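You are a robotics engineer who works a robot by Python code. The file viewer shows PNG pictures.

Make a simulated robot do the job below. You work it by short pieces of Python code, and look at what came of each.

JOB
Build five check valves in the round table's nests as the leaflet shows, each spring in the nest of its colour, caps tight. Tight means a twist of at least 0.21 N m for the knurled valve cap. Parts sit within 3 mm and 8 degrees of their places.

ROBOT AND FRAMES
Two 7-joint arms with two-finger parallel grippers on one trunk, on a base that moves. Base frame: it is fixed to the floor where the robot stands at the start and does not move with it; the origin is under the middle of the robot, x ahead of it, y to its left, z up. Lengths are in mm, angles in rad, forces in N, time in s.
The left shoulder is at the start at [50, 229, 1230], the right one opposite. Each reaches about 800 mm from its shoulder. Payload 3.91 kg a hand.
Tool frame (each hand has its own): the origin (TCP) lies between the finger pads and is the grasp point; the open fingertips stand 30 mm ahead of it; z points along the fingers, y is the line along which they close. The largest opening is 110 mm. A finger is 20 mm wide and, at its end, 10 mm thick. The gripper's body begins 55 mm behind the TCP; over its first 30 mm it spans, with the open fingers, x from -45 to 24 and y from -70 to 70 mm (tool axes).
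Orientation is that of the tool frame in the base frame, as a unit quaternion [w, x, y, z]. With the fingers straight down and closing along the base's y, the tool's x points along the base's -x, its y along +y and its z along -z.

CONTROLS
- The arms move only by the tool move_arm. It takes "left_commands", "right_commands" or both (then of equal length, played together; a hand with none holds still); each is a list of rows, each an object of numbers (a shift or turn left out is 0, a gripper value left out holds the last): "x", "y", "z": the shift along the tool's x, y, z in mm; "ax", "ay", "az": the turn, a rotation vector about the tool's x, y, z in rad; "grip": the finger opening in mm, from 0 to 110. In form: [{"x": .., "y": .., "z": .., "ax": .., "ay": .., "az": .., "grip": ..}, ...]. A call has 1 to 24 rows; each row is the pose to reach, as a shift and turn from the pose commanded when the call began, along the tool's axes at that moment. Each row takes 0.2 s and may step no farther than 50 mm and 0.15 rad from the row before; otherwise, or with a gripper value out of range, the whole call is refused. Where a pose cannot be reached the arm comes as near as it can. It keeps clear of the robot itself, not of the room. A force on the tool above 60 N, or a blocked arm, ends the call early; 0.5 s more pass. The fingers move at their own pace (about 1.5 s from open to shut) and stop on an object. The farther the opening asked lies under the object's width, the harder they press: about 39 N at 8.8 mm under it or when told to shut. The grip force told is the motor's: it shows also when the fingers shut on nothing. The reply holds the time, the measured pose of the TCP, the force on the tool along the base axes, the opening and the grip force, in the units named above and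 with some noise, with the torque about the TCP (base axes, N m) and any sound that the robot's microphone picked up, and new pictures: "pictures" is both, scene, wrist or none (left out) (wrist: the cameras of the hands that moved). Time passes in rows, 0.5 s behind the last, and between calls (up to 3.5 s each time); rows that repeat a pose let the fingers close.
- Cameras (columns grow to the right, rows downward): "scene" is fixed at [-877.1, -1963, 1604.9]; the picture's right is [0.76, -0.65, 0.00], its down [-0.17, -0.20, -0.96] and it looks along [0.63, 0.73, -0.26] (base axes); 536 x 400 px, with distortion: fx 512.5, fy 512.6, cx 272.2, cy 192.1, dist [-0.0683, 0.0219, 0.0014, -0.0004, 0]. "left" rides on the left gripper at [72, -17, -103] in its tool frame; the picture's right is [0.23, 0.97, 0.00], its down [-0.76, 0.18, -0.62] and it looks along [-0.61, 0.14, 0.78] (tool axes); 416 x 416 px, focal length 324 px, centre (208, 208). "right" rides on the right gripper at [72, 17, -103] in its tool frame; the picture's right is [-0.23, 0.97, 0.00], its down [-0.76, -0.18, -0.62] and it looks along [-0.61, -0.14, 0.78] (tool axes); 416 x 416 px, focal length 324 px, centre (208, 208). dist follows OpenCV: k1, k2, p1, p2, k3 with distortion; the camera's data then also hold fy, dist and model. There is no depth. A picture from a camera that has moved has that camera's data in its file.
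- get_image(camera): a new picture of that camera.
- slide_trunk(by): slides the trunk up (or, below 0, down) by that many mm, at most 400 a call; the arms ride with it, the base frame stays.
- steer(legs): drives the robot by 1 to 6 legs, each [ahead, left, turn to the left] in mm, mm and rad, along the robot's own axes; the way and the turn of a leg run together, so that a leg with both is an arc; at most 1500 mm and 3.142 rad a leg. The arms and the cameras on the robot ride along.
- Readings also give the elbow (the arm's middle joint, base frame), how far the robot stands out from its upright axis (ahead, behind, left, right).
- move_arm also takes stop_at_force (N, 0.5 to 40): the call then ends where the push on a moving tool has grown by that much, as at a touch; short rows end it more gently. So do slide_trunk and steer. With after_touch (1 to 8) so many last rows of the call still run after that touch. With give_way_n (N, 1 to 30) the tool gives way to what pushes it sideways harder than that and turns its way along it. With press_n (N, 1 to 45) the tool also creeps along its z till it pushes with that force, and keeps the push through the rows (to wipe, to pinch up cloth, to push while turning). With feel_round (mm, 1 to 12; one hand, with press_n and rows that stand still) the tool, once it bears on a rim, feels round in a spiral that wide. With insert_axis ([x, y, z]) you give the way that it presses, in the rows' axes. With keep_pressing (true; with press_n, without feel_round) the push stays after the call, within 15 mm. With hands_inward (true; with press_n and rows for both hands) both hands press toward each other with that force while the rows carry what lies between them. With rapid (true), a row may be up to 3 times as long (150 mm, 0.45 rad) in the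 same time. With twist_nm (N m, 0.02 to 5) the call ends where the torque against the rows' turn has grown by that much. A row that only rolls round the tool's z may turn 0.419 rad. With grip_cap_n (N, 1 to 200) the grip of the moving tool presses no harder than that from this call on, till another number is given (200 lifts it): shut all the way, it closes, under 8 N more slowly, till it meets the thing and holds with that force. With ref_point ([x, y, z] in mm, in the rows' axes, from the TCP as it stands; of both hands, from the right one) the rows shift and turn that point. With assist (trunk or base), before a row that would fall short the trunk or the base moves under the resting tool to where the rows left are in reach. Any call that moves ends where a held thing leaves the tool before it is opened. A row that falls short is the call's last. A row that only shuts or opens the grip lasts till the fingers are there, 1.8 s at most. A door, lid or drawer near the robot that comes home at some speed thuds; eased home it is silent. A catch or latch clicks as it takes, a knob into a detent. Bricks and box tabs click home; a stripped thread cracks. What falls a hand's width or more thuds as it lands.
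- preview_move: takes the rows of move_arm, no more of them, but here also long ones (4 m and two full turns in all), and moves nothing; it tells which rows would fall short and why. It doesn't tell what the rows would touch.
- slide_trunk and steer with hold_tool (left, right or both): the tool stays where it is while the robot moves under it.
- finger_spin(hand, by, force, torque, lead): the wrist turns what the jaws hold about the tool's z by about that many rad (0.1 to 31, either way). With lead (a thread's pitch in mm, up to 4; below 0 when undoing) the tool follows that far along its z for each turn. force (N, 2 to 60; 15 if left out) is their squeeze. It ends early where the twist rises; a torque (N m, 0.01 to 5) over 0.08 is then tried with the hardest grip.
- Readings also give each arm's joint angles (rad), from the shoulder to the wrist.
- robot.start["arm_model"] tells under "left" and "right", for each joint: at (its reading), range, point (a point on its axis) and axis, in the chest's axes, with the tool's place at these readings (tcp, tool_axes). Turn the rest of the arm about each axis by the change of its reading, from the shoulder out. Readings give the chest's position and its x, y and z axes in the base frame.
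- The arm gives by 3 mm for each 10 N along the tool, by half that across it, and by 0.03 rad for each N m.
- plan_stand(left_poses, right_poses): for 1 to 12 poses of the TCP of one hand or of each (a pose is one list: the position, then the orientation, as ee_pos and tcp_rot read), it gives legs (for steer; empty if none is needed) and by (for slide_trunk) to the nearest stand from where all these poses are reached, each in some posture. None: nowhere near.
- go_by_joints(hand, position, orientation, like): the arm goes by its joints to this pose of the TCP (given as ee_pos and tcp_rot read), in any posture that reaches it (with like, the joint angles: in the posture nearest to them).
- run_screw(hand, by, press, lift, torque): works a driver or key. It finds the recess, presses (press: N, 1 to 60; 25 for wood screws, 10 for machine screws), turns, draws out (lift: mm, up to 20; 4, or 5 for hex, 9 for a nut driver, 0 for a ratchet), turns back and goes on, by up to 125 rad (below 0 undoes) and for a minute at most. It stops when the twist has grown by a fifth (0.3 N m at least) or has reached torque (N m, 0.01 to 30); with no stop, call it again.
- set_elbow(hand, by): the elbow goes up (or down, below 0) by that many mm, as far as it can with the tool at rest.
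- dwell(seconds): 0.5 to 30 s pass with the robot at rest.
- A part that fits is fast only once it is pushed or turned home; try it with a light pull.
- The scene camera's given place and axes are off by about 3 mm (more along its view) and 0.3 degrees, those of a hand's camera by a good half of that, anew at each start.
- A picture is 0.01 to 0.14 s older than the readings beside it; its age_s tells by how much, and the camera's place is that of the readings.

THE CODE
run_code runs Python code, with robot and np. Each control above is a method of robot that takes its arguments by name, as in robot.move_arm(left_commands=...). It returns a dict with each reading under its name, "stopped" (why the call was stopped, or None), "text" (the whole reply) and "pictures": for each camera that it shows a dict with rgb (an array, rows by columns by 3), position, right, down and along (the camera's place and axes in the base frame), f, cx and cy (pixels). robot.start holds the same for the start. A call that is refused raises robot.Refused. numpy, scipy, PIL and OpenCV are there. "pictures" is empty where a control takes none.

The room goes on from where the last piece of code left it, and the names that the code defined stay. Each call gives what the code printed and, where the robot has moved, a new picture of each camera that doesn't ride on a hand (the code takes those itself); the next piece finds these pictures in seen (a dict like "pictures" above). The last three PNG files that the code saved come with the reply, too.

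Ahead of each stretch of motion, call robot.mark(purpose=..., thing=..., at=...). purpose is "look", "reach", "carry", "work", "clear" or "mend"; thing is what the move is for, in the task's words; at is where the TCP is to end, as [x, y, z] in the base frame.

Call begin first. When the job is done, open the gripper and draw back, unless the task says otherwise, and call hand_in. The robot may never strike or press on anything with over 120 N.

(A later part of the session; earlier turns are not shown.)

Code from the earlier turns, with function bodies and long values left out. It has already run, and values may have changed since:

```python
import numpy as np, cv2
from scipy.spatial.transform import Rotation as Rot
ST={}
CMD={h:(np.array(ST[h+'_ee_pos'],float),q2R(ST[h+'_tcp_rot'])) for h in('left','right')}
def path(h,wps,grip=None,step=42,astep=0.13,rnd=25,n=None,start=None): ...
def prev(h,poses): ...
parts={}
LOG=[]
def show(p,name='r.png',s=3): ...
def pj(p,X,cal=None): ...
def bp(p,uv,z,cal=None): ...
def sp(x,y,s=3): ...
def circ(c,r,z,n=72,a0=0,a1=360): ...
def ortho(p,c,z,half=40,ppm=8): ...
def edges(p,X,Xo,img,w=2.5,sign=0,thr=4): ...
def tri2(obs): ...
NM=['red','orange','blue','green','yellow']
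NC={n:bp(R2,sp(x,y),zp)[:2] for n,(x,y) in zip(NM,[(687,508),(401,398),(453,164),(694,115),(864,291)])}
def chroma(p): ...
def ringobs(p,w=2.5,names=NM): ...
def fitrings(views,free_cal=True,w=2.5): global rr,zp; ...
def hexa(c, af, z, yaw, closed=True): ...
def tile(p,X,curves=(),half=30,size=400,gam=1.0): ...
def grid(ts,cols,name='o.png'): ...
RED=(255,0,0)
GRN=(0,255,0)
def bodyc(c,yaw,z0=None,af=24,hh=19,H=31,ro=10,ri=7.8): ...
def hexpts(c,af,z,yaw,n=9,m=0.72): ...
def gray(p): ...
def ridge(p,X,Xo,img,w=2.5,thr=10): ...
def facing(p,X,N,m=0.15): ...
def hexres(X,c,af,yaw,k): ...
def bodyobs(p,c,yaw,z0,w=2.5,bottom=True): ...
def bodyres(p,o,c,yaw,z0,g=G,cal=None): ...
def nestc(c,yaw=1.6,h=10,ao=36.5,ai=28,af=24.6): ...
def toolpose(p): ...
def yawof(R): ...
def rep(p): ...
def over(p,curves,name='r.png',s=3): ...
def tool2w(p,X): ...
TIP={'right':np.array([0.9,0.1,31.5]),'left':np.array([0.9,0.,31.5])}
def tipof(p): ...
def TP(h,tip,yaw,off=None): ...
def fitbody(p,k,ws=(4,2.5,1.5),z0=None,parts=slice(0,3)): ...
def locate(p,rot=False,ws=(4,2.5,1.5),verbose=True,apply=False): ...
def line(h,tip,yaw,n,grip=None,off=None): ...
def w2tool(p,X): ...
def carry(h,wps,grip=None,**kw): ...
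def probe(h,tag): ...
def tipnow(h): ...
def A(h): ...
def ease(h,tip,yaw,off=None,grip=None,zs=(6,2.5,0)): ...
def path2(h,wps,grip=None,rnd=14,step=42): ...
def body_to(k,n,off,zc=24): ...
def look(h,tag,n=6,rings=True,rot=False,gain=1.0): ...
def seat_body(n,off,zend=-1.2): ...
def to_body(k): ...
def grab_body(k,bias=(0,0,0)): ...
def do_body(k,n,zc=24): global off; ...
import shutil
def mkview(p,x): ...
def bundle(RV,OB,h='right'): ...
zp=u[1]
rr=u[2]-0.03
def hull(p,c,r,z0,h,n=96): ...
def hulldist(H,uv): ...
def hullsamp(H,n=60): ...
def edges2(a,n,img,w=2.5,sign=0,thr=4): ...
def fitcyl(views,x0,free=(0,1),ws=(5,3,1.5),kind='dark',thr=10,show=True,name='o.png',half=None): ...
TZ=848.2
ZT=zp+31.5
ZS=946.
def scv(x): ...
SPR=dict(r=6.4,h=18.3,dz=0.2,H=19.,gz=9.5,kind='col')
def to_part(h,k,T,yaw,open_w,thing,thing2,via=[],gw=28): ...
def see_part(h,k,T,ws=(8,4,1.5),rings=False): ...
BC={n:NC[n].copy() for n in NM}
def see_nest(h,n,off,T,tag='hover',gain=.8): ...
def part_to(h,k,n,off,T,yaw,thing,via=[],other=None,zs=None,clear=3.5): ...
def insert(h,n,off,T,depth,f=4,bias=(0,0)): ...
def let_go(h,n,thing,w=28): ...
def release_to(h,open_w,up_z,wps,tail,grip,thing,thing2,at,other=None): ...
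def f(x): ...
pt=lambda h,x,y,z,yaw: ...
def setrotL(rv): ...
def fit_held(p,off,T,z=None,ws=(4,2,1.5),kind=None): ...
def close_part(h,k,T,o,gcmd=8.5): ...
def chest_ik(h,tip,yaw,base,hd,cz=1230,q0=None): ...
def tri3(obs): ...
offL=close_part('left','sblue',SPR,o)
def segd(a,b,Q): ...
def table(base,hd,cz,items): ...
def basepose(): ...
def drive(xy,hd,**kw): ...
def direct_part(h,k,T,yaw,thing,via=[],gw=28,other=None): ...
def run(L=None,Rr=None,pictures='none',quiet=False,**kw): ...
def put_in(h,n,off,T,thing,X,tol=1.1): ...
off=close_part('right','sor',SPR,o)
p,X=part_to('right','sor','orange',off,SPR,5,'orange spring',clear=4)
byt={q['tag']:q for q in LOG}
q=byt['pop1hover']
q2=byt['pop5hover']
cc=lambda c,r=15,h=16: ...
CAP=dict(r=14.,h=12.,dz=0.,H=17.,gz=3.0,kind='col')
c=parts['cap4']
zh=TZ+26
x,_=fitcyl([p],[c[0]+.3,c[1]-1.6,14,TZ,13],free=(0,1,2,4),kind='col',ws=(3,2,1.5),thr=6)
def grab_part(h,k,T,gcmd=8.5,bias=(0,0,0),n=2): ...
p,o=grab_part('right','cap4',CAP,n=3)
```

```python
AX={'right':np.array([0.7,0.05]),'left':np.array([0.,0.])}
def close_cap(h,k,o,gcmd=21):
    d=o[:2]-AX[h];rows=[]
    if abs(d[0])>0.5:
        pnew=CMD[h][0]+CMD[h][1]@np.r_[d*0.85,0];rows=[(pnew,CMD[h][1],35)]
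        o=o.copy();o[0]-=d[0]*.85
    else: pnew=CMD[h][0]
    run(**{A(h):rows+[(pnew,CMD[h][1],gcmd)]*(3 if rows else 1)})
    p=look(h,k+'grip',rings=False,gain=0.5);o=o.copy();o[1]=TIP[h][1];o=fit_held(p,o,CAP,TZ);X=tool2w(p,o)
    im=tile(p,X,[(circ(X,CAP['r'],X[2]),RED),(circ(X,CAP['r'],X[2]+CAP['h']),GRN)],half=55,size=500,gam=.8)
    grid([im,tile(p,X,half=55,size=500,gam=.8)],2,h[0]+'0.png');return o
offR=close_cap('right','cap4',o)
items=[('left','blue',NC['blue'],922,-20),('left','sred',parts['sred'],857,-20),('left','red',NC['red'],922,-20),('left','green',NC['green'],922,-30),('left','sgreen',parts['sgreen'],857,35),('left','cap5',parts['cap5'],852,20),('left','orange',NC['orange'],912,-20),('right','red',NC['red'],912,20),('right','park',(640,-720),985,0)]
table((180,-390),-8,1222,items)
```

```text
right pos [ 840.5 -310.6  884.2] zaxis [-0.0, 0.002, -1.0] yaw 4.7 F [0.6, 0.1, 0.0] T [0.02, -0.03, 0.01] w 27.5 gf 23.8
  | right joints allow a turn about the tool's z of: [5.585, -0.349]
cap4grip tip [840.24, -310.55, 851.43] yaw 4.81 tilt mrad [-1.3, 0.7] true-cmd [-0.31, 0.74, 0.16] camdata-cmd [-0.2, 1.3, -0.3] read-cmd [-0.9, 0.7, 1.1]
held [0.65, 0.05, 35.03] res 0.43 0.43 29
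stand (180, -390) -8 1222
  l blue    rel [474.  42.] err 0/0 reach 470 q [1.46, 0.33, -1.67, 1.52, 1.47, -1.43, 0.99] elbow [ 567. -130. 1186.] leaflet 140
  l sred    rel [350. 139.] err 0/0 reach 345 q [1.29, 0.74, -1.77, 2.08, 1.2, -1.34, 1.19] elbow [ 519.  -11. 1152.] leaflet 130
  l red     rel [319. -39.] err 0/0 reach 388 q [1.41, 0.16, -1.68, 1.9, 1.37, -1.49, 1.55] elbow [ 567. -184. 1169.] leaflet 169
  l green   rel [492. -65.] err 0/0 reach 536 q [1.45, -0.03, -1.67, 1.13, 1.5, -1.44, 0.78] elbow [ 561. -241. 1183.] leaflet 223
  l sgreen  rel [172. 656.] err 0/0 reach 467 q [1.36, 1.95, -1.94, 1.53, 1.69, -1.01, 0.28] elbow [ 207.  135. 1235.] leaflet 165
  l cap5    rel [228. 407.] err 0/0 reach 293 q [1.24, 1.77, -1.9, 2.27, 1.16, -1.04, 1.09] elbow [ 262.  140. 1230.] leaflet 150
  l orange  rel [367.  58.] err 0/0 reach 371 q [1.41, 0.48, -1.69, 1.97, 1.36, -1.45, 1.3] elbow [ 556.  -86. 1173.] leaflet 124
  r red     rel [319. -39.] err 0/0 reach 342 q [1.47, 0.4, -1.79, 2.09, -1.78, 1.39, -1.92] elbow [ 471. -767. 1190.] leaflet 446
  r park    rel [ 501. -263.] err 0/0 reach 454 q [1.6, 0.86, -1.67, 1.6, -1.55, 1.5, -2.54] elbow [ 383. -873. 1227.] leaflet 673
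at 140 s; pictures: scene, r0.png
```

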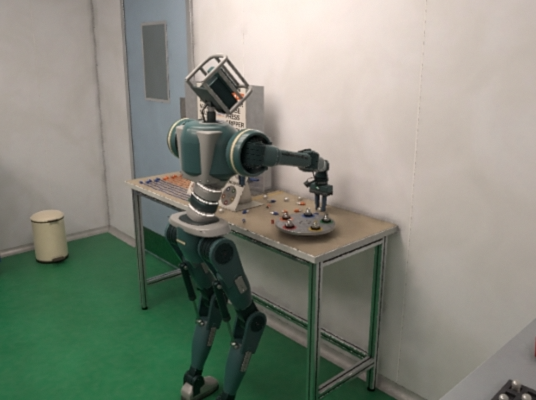

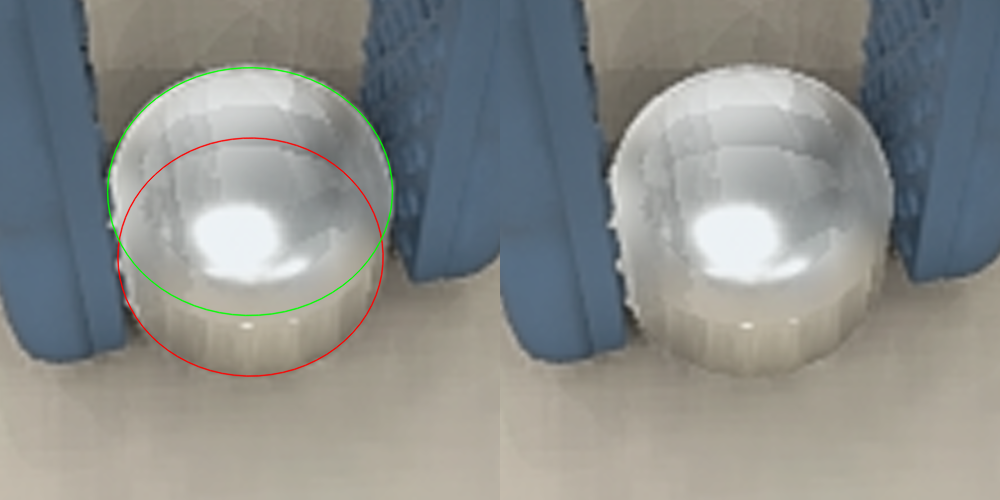

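```python
robot.mark(purpose='carry',thing='knurled valve cap',at=[747,-497,1017])
t=tipnow('right')
r=run(Rr=path('right',[TP('right',[t[0],t[1],900],5),TP('right',[800,-390,970],5),TP('right',[747,-497,985],10)],rnd=25))
assert not r['bad']
robot.mark(purpose='carry',thing='blue spring',at=[494,-289,1021])
r=drive((180,-390),-8)
p=look('left','Bstand',rings=True,gain=0.8);over(p,[(circ(NC[m],rr,zp),GRN) for m in NM],'l.png')
```

```text
right pos [ 747.7 -497.  1018.3] zaxis [-0.002, -0.0, -1.0] yaw 10.0 F [0.3, 0.4, -0.3] T [-0.03, 0.0, 0.04] w 27.5 gf 23.3
  | right joints allow a turn about the tool's z of: [5.585, -0.349]
base [ 180.1 -389.1] -7.82 [181.1, -389.3, -0.141] None
left [ 494.6 -287.   989. ] -23.0 [-0.  -3.3] [-0.8 -3.9] 12.3
right [ 640.5 -719.6  985.2] 0.3 [-1.6  1.7] [-2. -0.] 27.5
Bstand shift [-0.04, 0.01, 0.77] rot mrad [0.0, -0.0, -0.0] rms 0.22 [('red', 17), ('orange', 76), ('blue', 12)]
Bstand tip [494.48, -287.16, 989.86] yaw -23.05 tilt mrad [-0.0, -3.3] true-cmd [-0.1, -0.02, 0.83] camdata-cmd [-0.3, -0.1, 0.3] read-cmd [0.3, 0.1, -0.3]
at 144 s; pictures: scene, l.png
```

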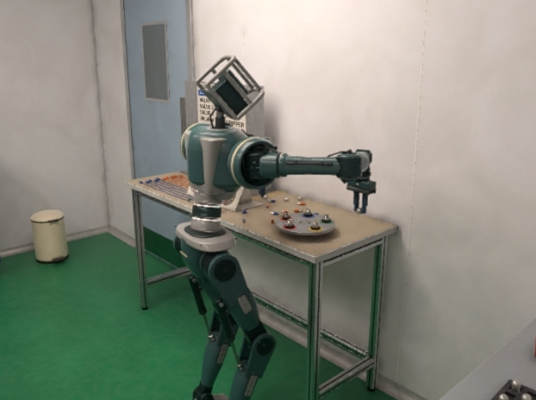

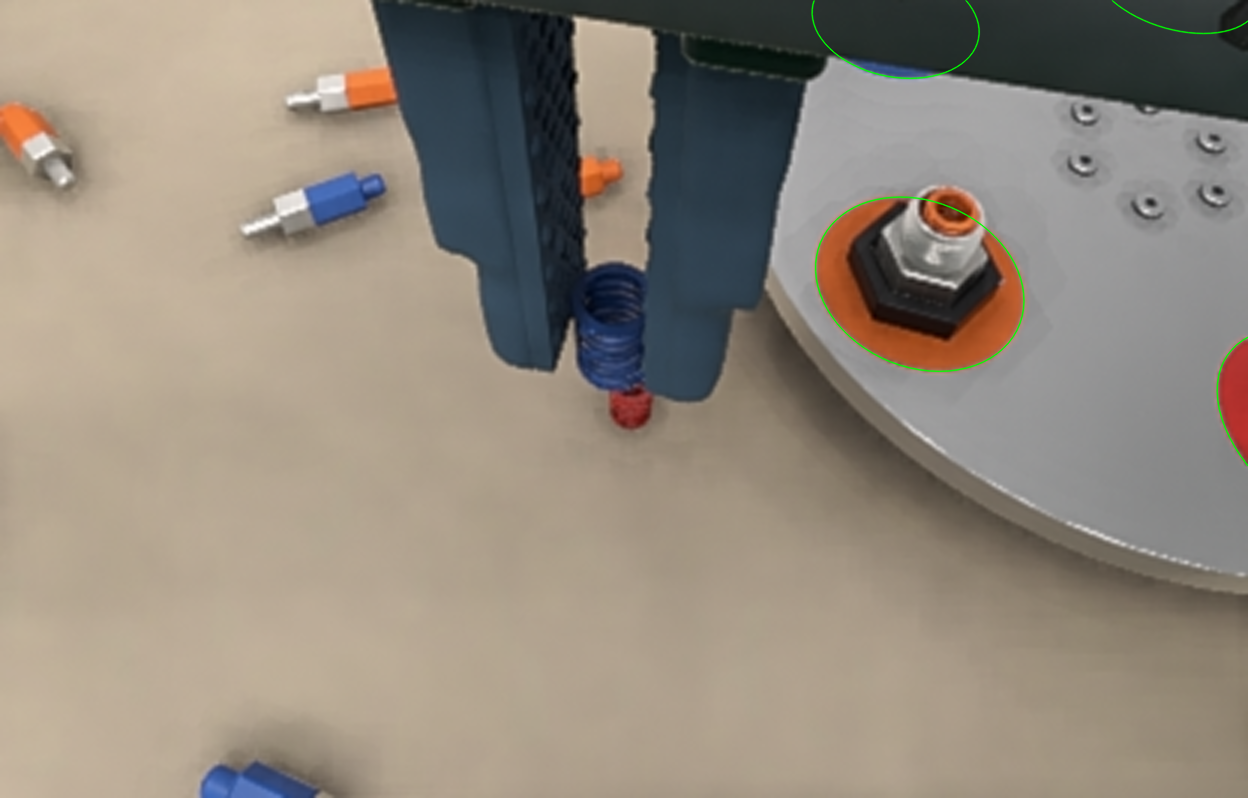

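```python
CMD['left']=(CMD['left'][0],Rot.from_rotvec([-0.002,0,0]).as_matrix()@CMD['left'][1]);print(CMD['left'][1][:,2]*1000)
def air_to(h,n,off,T,yaw,thing,clear=4,other=None,via=[]):
    c=CMD[h][0]+CMD[h][1]@off;d=BC[n]-c[:2];d/=np.linalg.norm(d)
    robot.mark(purpose='carry',thing=thing,at=[*NC[n],ZT+33])
    ps=path(h,via+[TP(h,[*(BC[n]-d*10),ZS+6],yaw,off),TP(h,[*BC[n],ZT+clear+11],yaw,off)],rnd=16)+ease(h,[*BC[n],ZT+clear],yaw,off,zs=(5.5,2.2,0))
    kw={A(h):ps}
    if other: kw[A('left' if h=='right' else 'right')]=other
    run(**kw,quiet=True);return see_nest(h,n,off,T)
p,X=air_to('left','blue',offL,SPR,-23,'blue spring');print(ST['left_elbow'])
```

```text
[    0.    -2. -1000.]
bluehover shift [-0.13, 0.34, -0.28] rot mrad [0.0, -0.0, 0.0] rms 0.08 [('blue', 63), ('green', 49)]
bluehover tip [654.31, -414.59, 934.19] yaw -23.07 tilt mrad [-1.5, -3.7] true-cmd [-0.26, -0.53, -1.2] camdata-cmd [-0.2, -1.3, -1.5] read-cmd [-0.1, -1.2, -1.1]
body in nest at [0.1, 0.19] 18
bottom - rim centre [-0.33, -0.68, 2.8]
[566.0, -127.6, 1191.0]
at 147 s; pictures: scene, l.png
```

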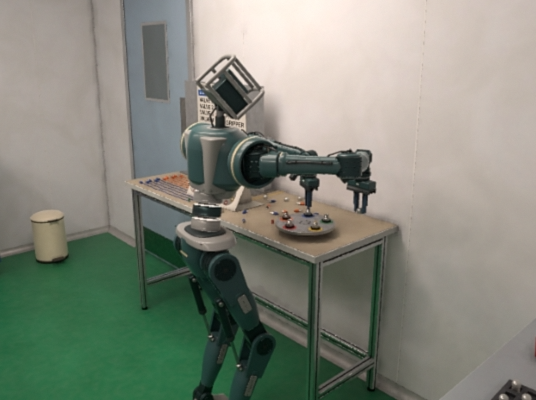

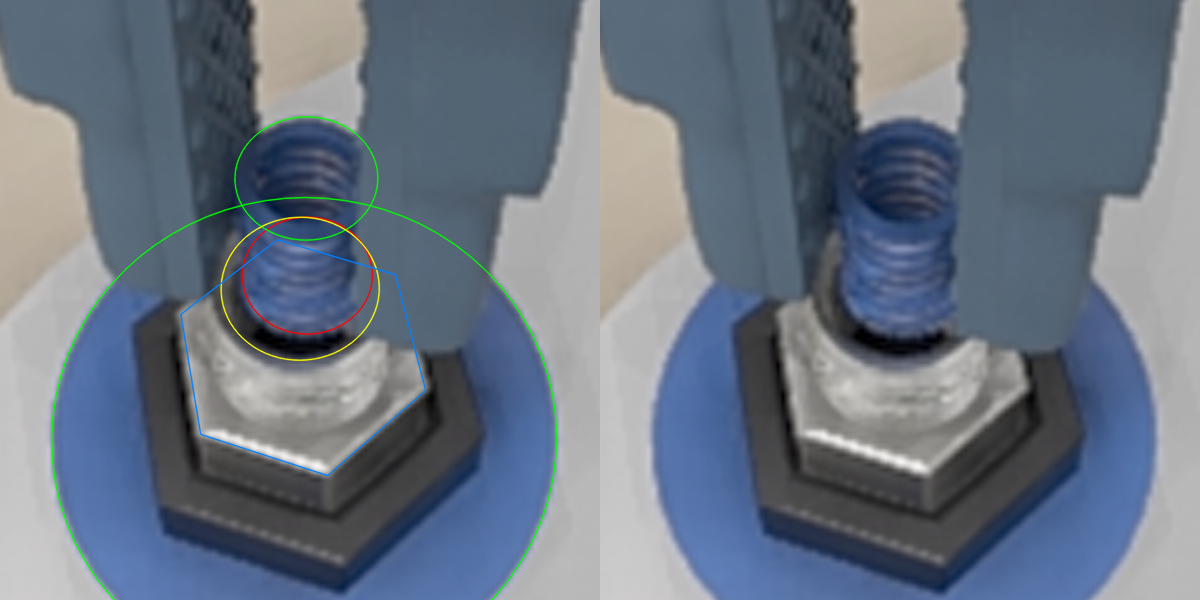

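```python
p=put_in('left','blue',offL,SPR,'blue spring',X);shutil.copy('l.png','l1.png')
p=to_part('left','sred',SPR,-23,28,'blue spring','red spring',via=[TP('left',[556,-312,ZS],-23)]);print(ST['left_elbow'])
```

```text
left pos [ 655.9 -413.5  956.4] zaxis [-0.001, -0.004, -1.0] yaw -23.0 F [-0.1, 0.0, -0.1] T [0.0, -0.03, -0.01] w 12.3 gf 13.7
  | left joints allow a turn about the tool's z of: [3.84, -2.094]
bluein shift [-0.31, 0.57, 0.37] rot mrad [0.0, 0.0, -0.0] rms 0.08 [('blue', 61), ('green', 47)]
bluein tip [654.9, -413.78, 923.67] yaw -23.05 tilt mrad [-0.3, -4.2] true-cmd [0.29, 0.3, 1.37] camdata-cmd [0.6, -0.8, 0.9] read-cmd [1.3, 0.4, 2.3]
body in nest at [0.19, 0.21] 18
bottom - rim centre [0.27, 0.13, -7.72]
left pos [ 656.  -413.5  956.3] zaxis [-0.001, -0.004, -1.0] yaw -23.0 F [0.3, 0.8, -0.7] T [0.0, -0.02, 0.03] w 28.1 gf 0.1
  | left joints allow a turn about the tool's z of: [3.84, -2.094]
blueopen shift [-0.35, 0.53, 0.36] rot mrad [0.0, 0.0, -0.0] rms 0.07 [('blue', 55), ('green', 46)]
blueopen tip [654.92, -413.82, 923.58] yaw -23.06 tilt mrad [-0.4, -4.1] true-cmd [0.31, 0.26, 1.28] camdata-cmd [0.7, -0.8, 0.8] read-cmd [1.4, 0.4, 2.2]
sredhover tip [544.96, -300.88, 875.2] yaw -23.02 tilt mrad [-1.4, -4.2] true-cmd [-0.54, -0.2, 0.0] camdata-cmd [-0.6, -0.3, 0.5] read-cmd [-1.0, -0.3, -0.8]
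cyl [545.71, -301.07, 6.4, 848.4, 18.3] med 0.20 [59]
[519.2, -6.8, 1166.2]
at 151 s; pictures: scene, l1.png, l.png
```

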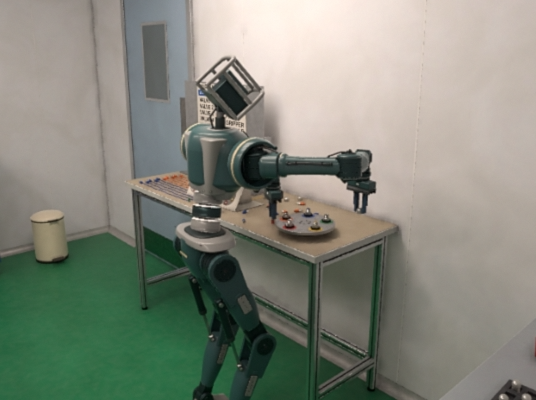

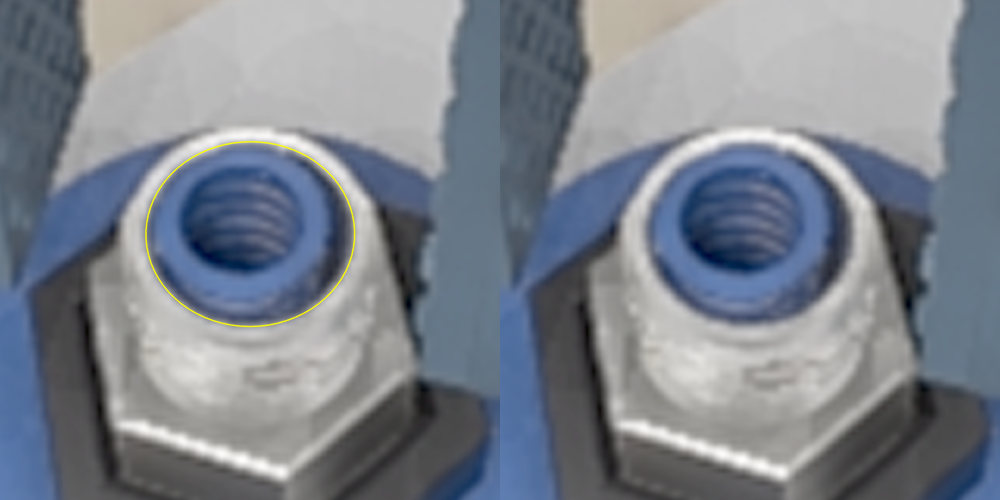

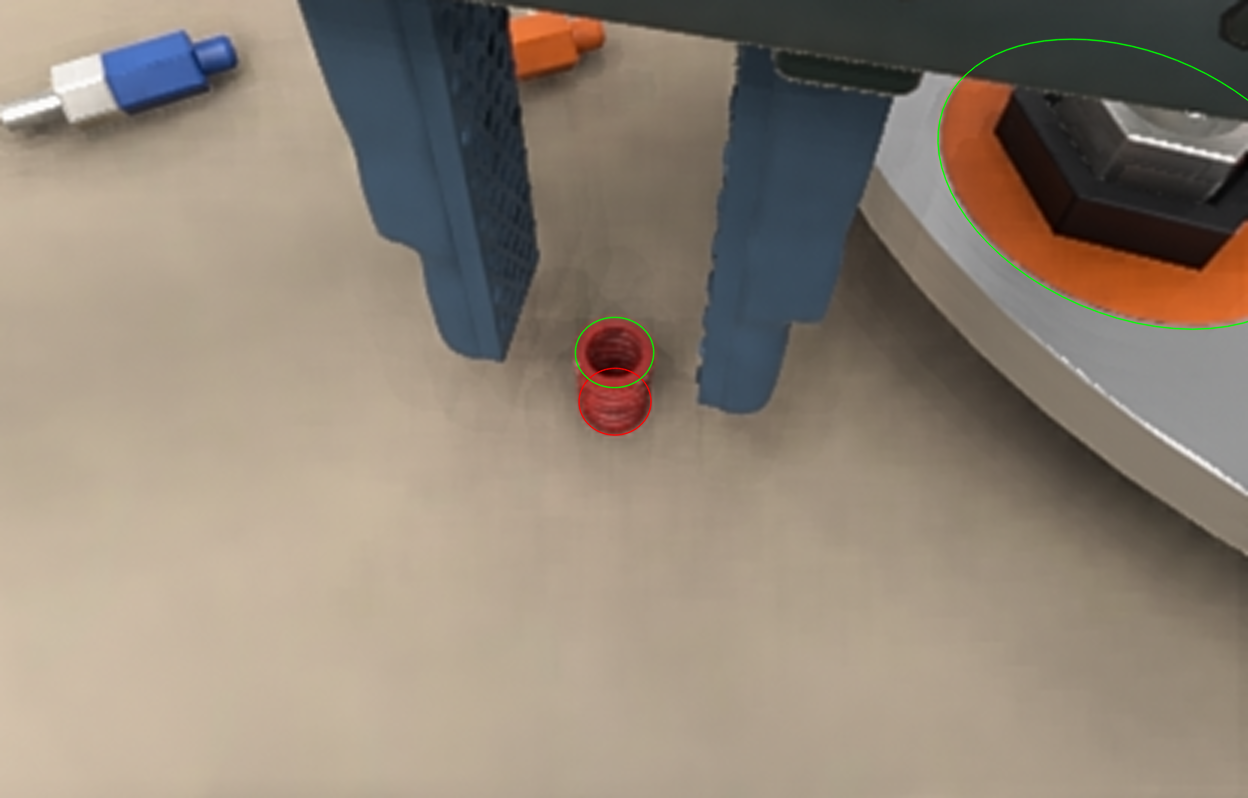

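```python
CMD['left']=(CMD['left'][0],Rot.from_rotvec([-0.003,0,0]).as_matrix()@CMD['left'][1])
p,o=grab_part('left','sred',SPR)
assert 7<o[2]-TIP['left'][2]<12.5
offL=close_part('left','sred',SPR,o)
p,X=part_to('left','sred','red',offL,SPR,-20,'red spring',clear=4)
```

```text
sredlow tip [545.37, -300.91, 858.65] yaw -23.16 tilt mrad [-0.6, -3.5] true-cmd [-0.32, 0.27, 0.45] camdata-cmd [-0.5, -0.5, 1.1] read-cmd [-0.3, 2.0, -0.2]
cyl [545.5, -301.15, 6.4, 848.4, 18.3] med 0.28 [59]
before closing [-0.2, -0.14, 42.25] stick-out 10.4 moved [-0.21, -0.08]
left pos [ 545.4 -299.2  889.7] zaxis [-0.003, -0.004, -1.0] yaw -23.0 F [-0.1, -0.5, -0.3] T [-0.01, -0.01, 0.02] w 12.0 gf 13.6
  | left joints allow a turn about the tool's z of: [4.189, -1.92]
sredgrip tip [545.37, -300.94, 858.64] yaw -23.17 tilt mrad [-0.6, -3.5] true-cmd [-0.16, 0.1, 0.22] camdata-cmd [-0.3, -0.7, 0.8] read-cmd [-0.2, 1.7, -0.5]
held [-0.16, 0.0, 42.24] res -0.2 0.2 24
redhover shift [-0.47, -0.0, -0.35] rot mrad [-0.0, 0.0, 0.0] rms 0.17 [('red', 64), ('orange', 75), ('blue', 19), ('yellow', 68)]
redhover tip [489.89, -473.88, 935.44] yaw -20.06 tilt mrad [2.6, 0.7] true-cmd [0.02, -0.88, -0.7] camdata-cmd [0.2, -1.2, -0.2] read-cmd [1.5, -1.4, -1.1]
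body in nest at [-0.21, -0.2] 18
bottom - rim centre [0.13, -0.85, 3.3]
at 155 s; pictures: scene, l2.png, l0.png, l.png
```

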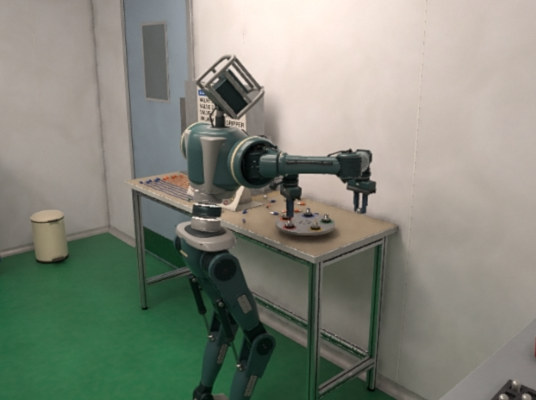

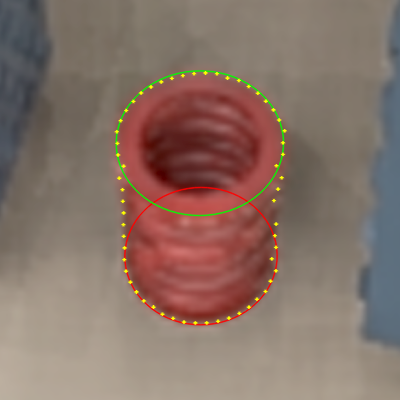

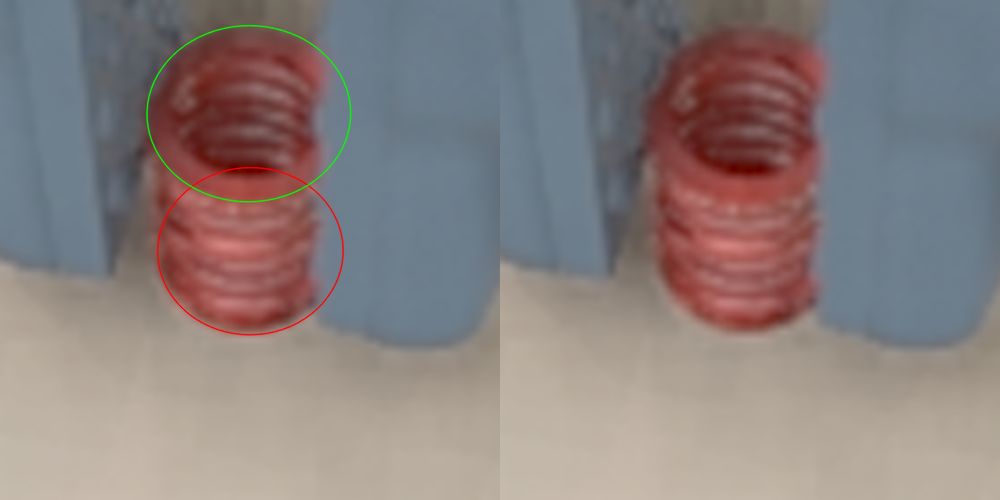

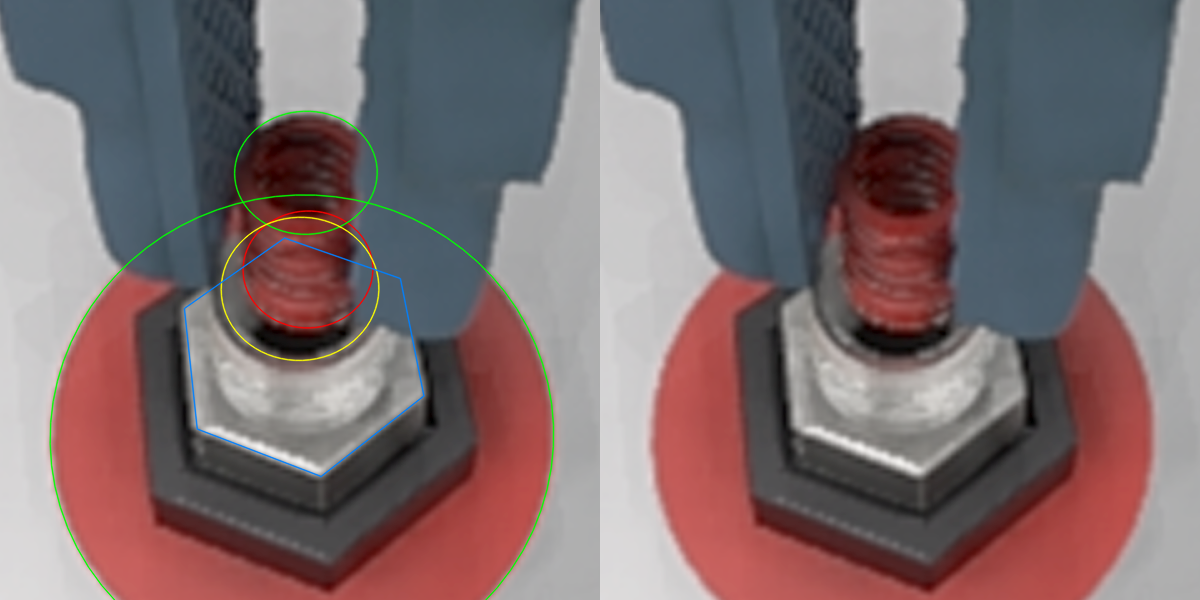

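```python
p=put_in('left','red',offL,SPR,'red spring',X);shutil.copy('l.png','l1.png')
via=[TP('left',[528,-240,ZS],0),TP('left',[515,-90,ZS],18),TP('left',[447,205,ZS],40)]
prev('left',[(*TP('left',[490,-473,ZS],-20),None)]+[(*v,None) for v in via]+[(*TP('left',[441,236,858],40),None),(*via[2],None),(*via[1],None),(*via[0],None),(*TP('left',[*NC['green'],ZS],-25),None),(*TP('left',[*NC['green'],922],-25),None)])
```

```text
left pos [ 491.3 -472.4  954.4] zaxis [0.0, 0.0, -1.0] yaw -20.0 F [-0.5, 0.0, -0.2] T [0.01, 0.05, 0.0] w 12.0 gf 13.8
  | left joints allow a turn about the tool's z of: [4.538, -1.571]
redin shift [0.17, 0.66, -0.24] rot mrad [0.0, -0.0, -0.0] rms 0.16 [('red', 62), ('orange', 74), ('yellow', 55)]
redin tip [490.57, -472.32, 923.01] yaw -19.99 tilt mrad [1.3, -1.6] true-cmd [0.74, 0.75, 0.71] camdata-cmd [0.4, -0.1, 1.9] read-cmd [1.5, 0.6, 0.3]
body in nest at [0.67, 0.05] 18
bottom - rim centre [0.79, 0.68, -9.13]
left pos [ 491.5 -472.3  954. ] zaxis [0.002, -0.002, -1.0] yaw -20.0 F [0.8, 0.2, 0.0] T [-0.02, 0.01, 0.01] w 27.8 gf 0.1
  | left joints allow a turn about the tool's z of: [4.538, -1.571]
redopen shift [0.22, 0.73, -0.59] rot mrad [0.0, -0.0, -0.0] rms 0.22 [('red', 63), ('orange', 74), ('yellow', 37)]
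redopen tip [490.74, -472.16, 922.45] yaw -19.96 tilt mrad [1.1, -1.5] true-cmd [0.92, 0.91, 0.15] camdata-cmd [0.6, 0.0, 1.7] read-cmd [1.7, 0.7, -0.1]
every row is in reach
at 157 s; pictures: scene, l.png, l1.png
```

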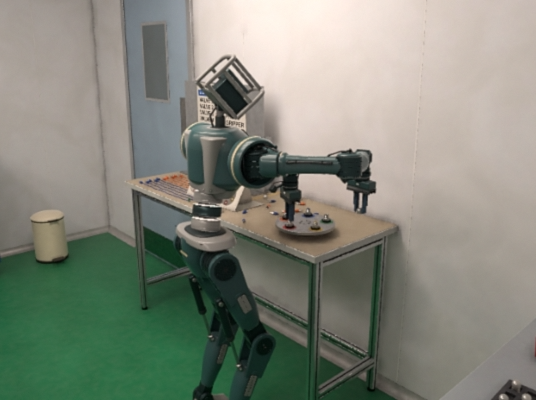

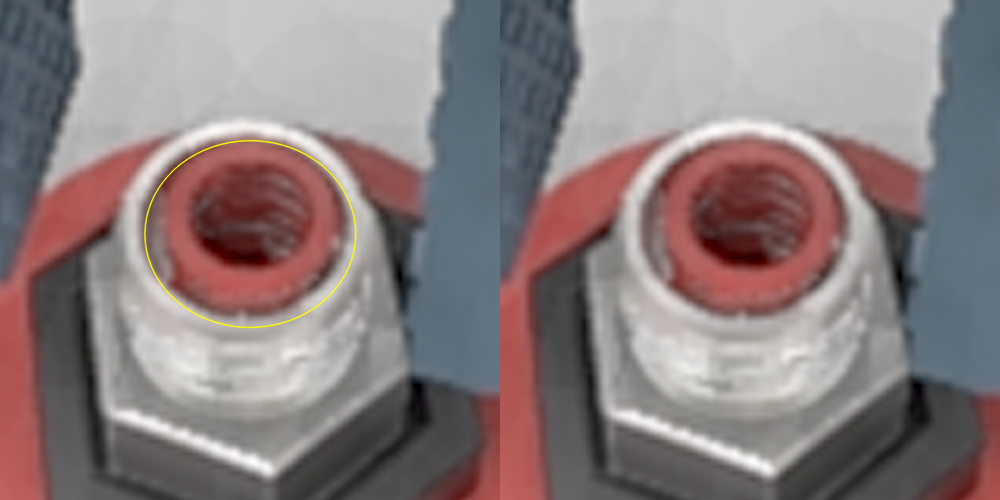

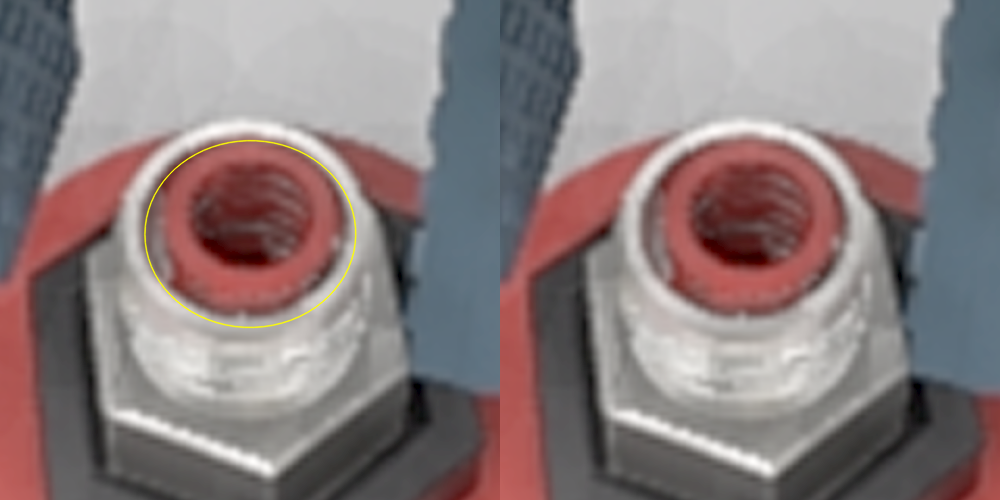

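```python
BC['red']=NC['red']+[0.6,0.05]
via=[TP('left',[520,-230,ZS],0),TP('left',[502,-90,ZS],15),TP('left',[446,208,ZS],40)]
p=to_part('left','sgreen',SPR,40,28,'red spring','green spring',via=via);print(ST['left_joint angles'],ST['left_elbow'])
```

```text
sgreenhover tip [441.88, 236.64, 874.98] yaw 40.02 tilt mrad [-1.8, 1.5] true-cmd [0.43, 0.53, -0.22] camdata-cmd [0.5, 1.2, 0.0] read-cmd [0.8, -0.1, -0.9]
cyl [439.99, 237.26, 6.4, 848.4, 18.3] med 0.18 [58]
[1.491, 1.995, -1.944, 1.56, 1.611, -1.126, 0.384] [189.6, 133.7, 1225.7]
at 163 s; pictures: scene, l.png
```

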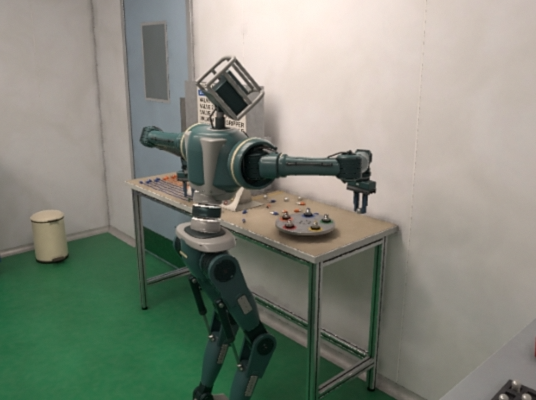

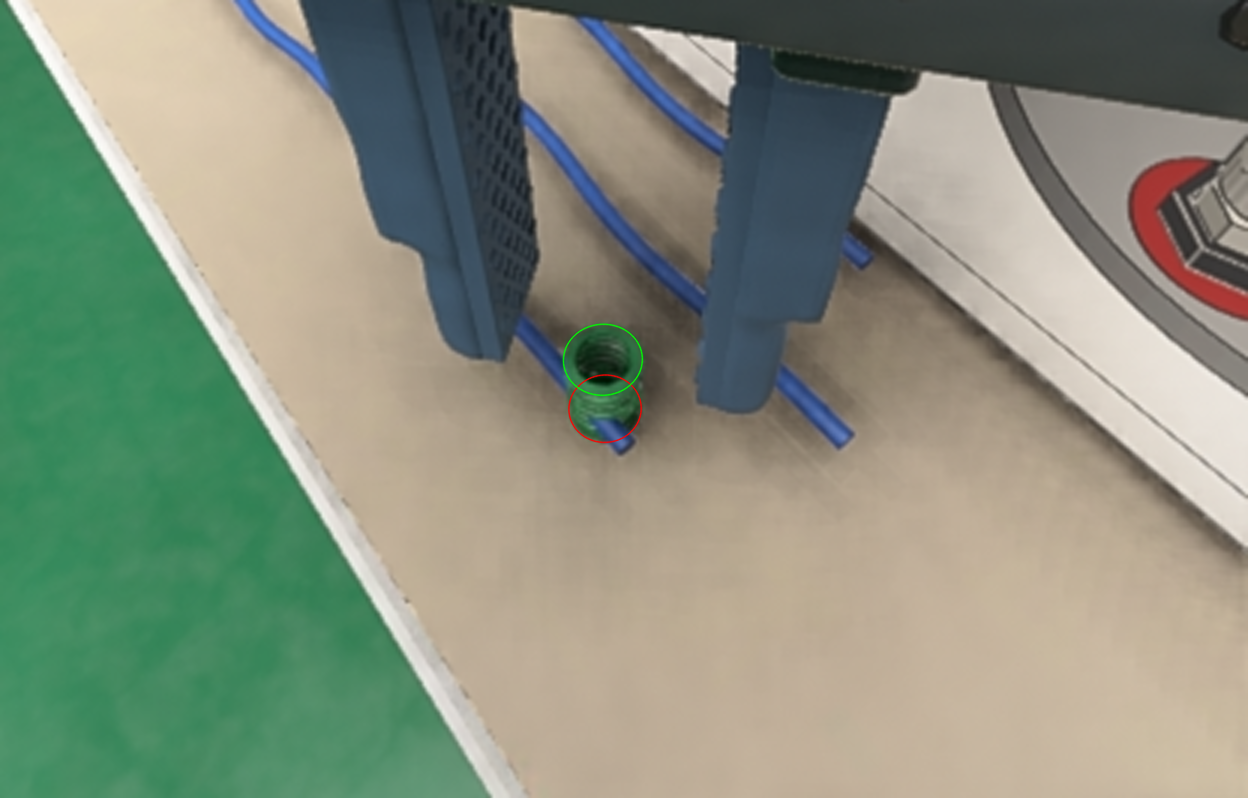

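```python
p,o=grab_part('left','sgreen',SPR)
assert 7<o[2]-TIP['left'][2]<12.5
offL=close_part('left','sgreen',SPR,o)
robot.mark(purpose='carry',thing='green spring',at=[*NC['green'],ZT+33])
t=tipnow('left')
r=run(L=line('left',t+[0,0,18],40,2),stop_at_force=4)
p=look('left','sgreenlift',rings=False,gain=.3);X=tool2w(p,offL);over(p,[(circ(X,6.4,X[2]+.2),RED),(circ(X,6.4,X[2]+18.5),GRN)],'l.png')
```

```text
sgreenlow tip [441.04, 237.74, 859.8] yaw 40.02 tilt mrad [-0.7, 2.4] true-cmd [1.07, 0.4, 1.6] camdata-cmd [1.5, 0.7, 2.5] read-cmd [1.5, 0.3, 1.9]
cyl [440.15, 236.09, 6.4, 848.4, 18.3] med 0.75 [54]
before closing [1.75, -0.72, 43.4] stick-out 11.6 moved [0.16, -1.17]
left pos [441.7 237.7 891.9] zaxis [-0.001, 0.002, -1.0] yaw 40.0 F [0.3, 0.6, 0.0] T [0.02, -0.03, -0.02] w 12.2 gf 16.2
  | left joints allow a turn about the tool's z of: [3.316, -2.618]
sgreengrip tip [441.35, 237.82, 860.09] yaw 40.01 tilt mrad [-0.7, 2.4] true-cmd [0.84, 0.28, 1.09] camdata-cmd [1.2, 0.5, 1.8] read-cmd [1.2, 0.2, 1.1]
held [-0.35, 0.0, 43.69] res 0.02 0.08 20
left pos [441.8 238.3 909.4] zaxis [-0.001, 0.002, -1.0] yaw 40.0 F [-0.3, -0.3, 0.4] T [0.0, -0.02, 0.01] w 12.2 gf 15.9
  | left joints allow a turn about the tool's z of: [3.316, -2.618]
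sgreenlift tip [441.44, 238.33, 877.25] yaw 39.98 tilt mrad [-2.3, 0.2] true-cmd [0.99, 0.87, 0.24] camdata-cmd [1.5, 1.5, 0.2] read-cmd [1.3, 0.8, 0.6]
at 165 s; pictures: scene, l2.png, l0.png, l.png
```

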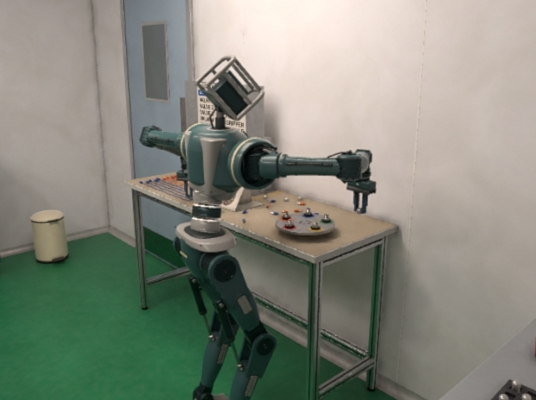

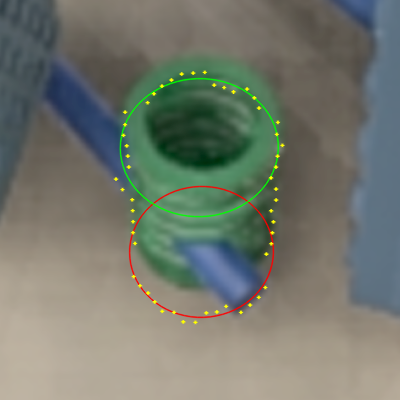

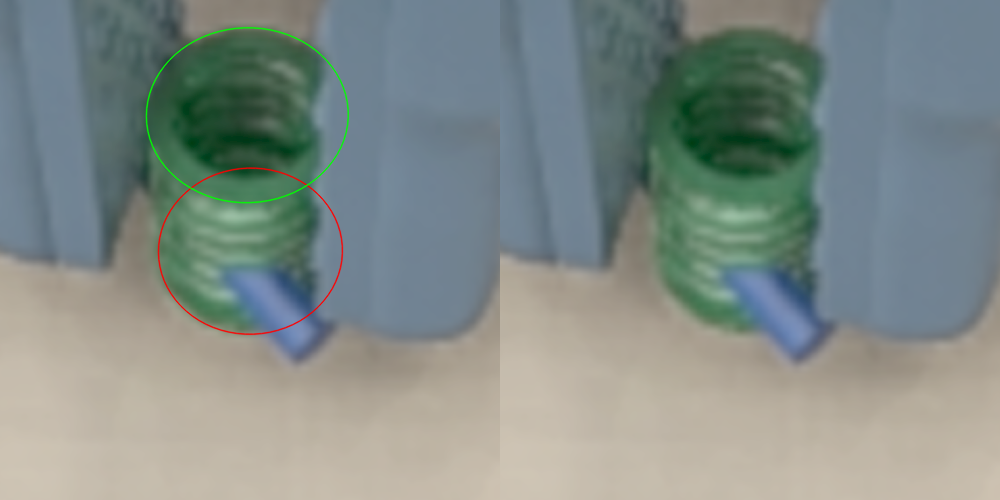

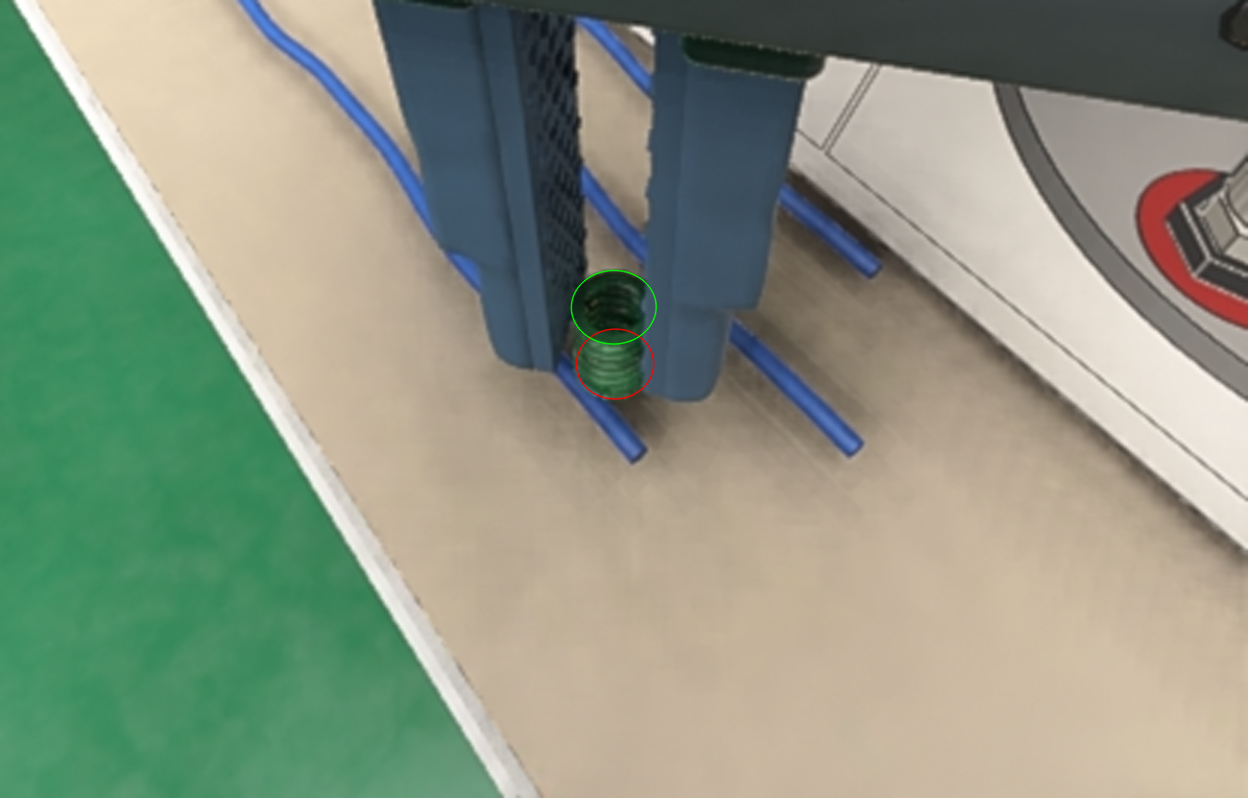

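```python
offL=fit_held(p,offL,SPR)
via=[TP('left',[443,215,925],38,offL),TP('left',[465,80,ZS],25,offL),TP('left',[503,-90,ZS],10,offL)]
p,X=air_to('left','green',offL,SPR,-25,'green spring',via=via);print(ST['left_joint angles'],ST['left_elbow'])
```

```text
held [-0.39, 0.0, 43.69] res -0.08 0.15 24
greenhover shift [-0.34, 0.1, -0.42] rot mrad [0.0, -0.0, -0.0] rms 0.09 [('blue', 46), ('green', 56)]
greenhover tip [656.83, -523.61, 937.01] yaw -25.03 tilt mrad [0.8, -1.5] true-cmd [-1.08, -1.13, -0.58] camdata-cmd [-1.4, -1.7, 0.2] read-cmd [-0.4, -1.9, -1.0]
body in nest at [0.31, -0.11] 18
bottom - rim centre [-1.04, -1.19, 3.42]
[1.443, -0.03, -1.613, 1.14, 1.471, -1.482, 0.876] [563.0, -238.9, 1186.8]
at 172 s; pictures: scene, l.png
```

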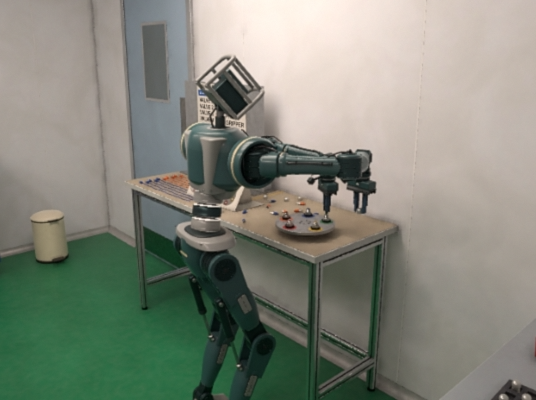

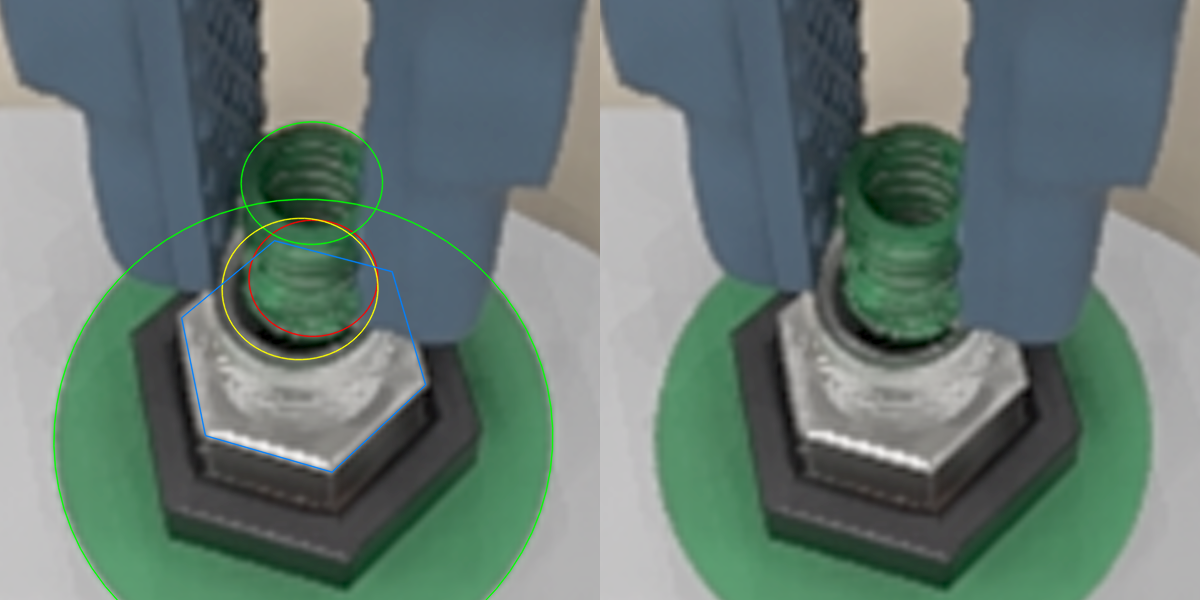

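```python
p=put_in('left','green',offL,SPR,'green spring',X)
```

```text
greenhover shift [-0.33, 0.24, -0.26] rot mrad [0.0, -0.0, -0.0] rms 0.11 [('blue', 47), ('green', 57)]
greenhover tip [658.12, -521.92, 934.9] yaw -24.96 tilt mrad [0.1, -0.3] true-cmd [0.24, 0.53, -0.49] camdata-cmd [0.5, 0.2, -0.6] read-cmd [1.3, 0.7, 0.1]
body in nest at [0.37, -0.19] 18
bottom - rim centre [0.24, 0.51, 1.31]
left pos [ 658.2 -522.3  955.5] zaxis [0.0, 0.0, -1.0] yaw -25.1 F [0.2, 0.5, -0.2] T [-0.01, 0.0, -0.03] w 12.2 gf 16.4
  | left joints allow a turn about the tool's z of: [3.84, -2.094]
greenin shift [-0.6, 0.05, -0.04] rot mrad [0.0, -0.0, -0.0] rms 0.10 [('blue', 41), ('green', 52)]
greenin tip [657.7, -523.0, 923.67] yaw -24.98 tilt mrad [1.6, -2.0] true-cmd [-0.23, -0.5, 1.37] camdata-cmd [0.7, -1.3, 2.3] read-cmd [0.3, 0.1, 1.4]
body in nest at [0.53, -0.16] 18
bottom - rim centre [-0.16, -0.59, -9.92]
left pos [ 658.2 -522.3  955.4] zaxis [0.0, 0.0, -1.0] yaw -25.1 F [-0.7, -0.1, 0.7] T [0.0, 0.04, 0.01] w 28.1 gf 0.1
  | left joints allow a turn about the tool's z of: [3.84, -2.094]
greenopen shift [-0.6, 0.03, -0.04] rot mrad [0.0, -0.0, -0.0] rms 0.11 [('blue', 41), ('green', 46)]
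greenopen tip [657.72, -523.01, 923.6] yaw -24.97 tilt mrad [1.7, -1.9] true-cmd [-0.21, -0.51, 1.3] camdata-cmd [0.7, -1.3, 2.3] read-cmd [0.3, 0.1, 1.3]
at 174 s; pictures: scene, l1.png, l.png
```

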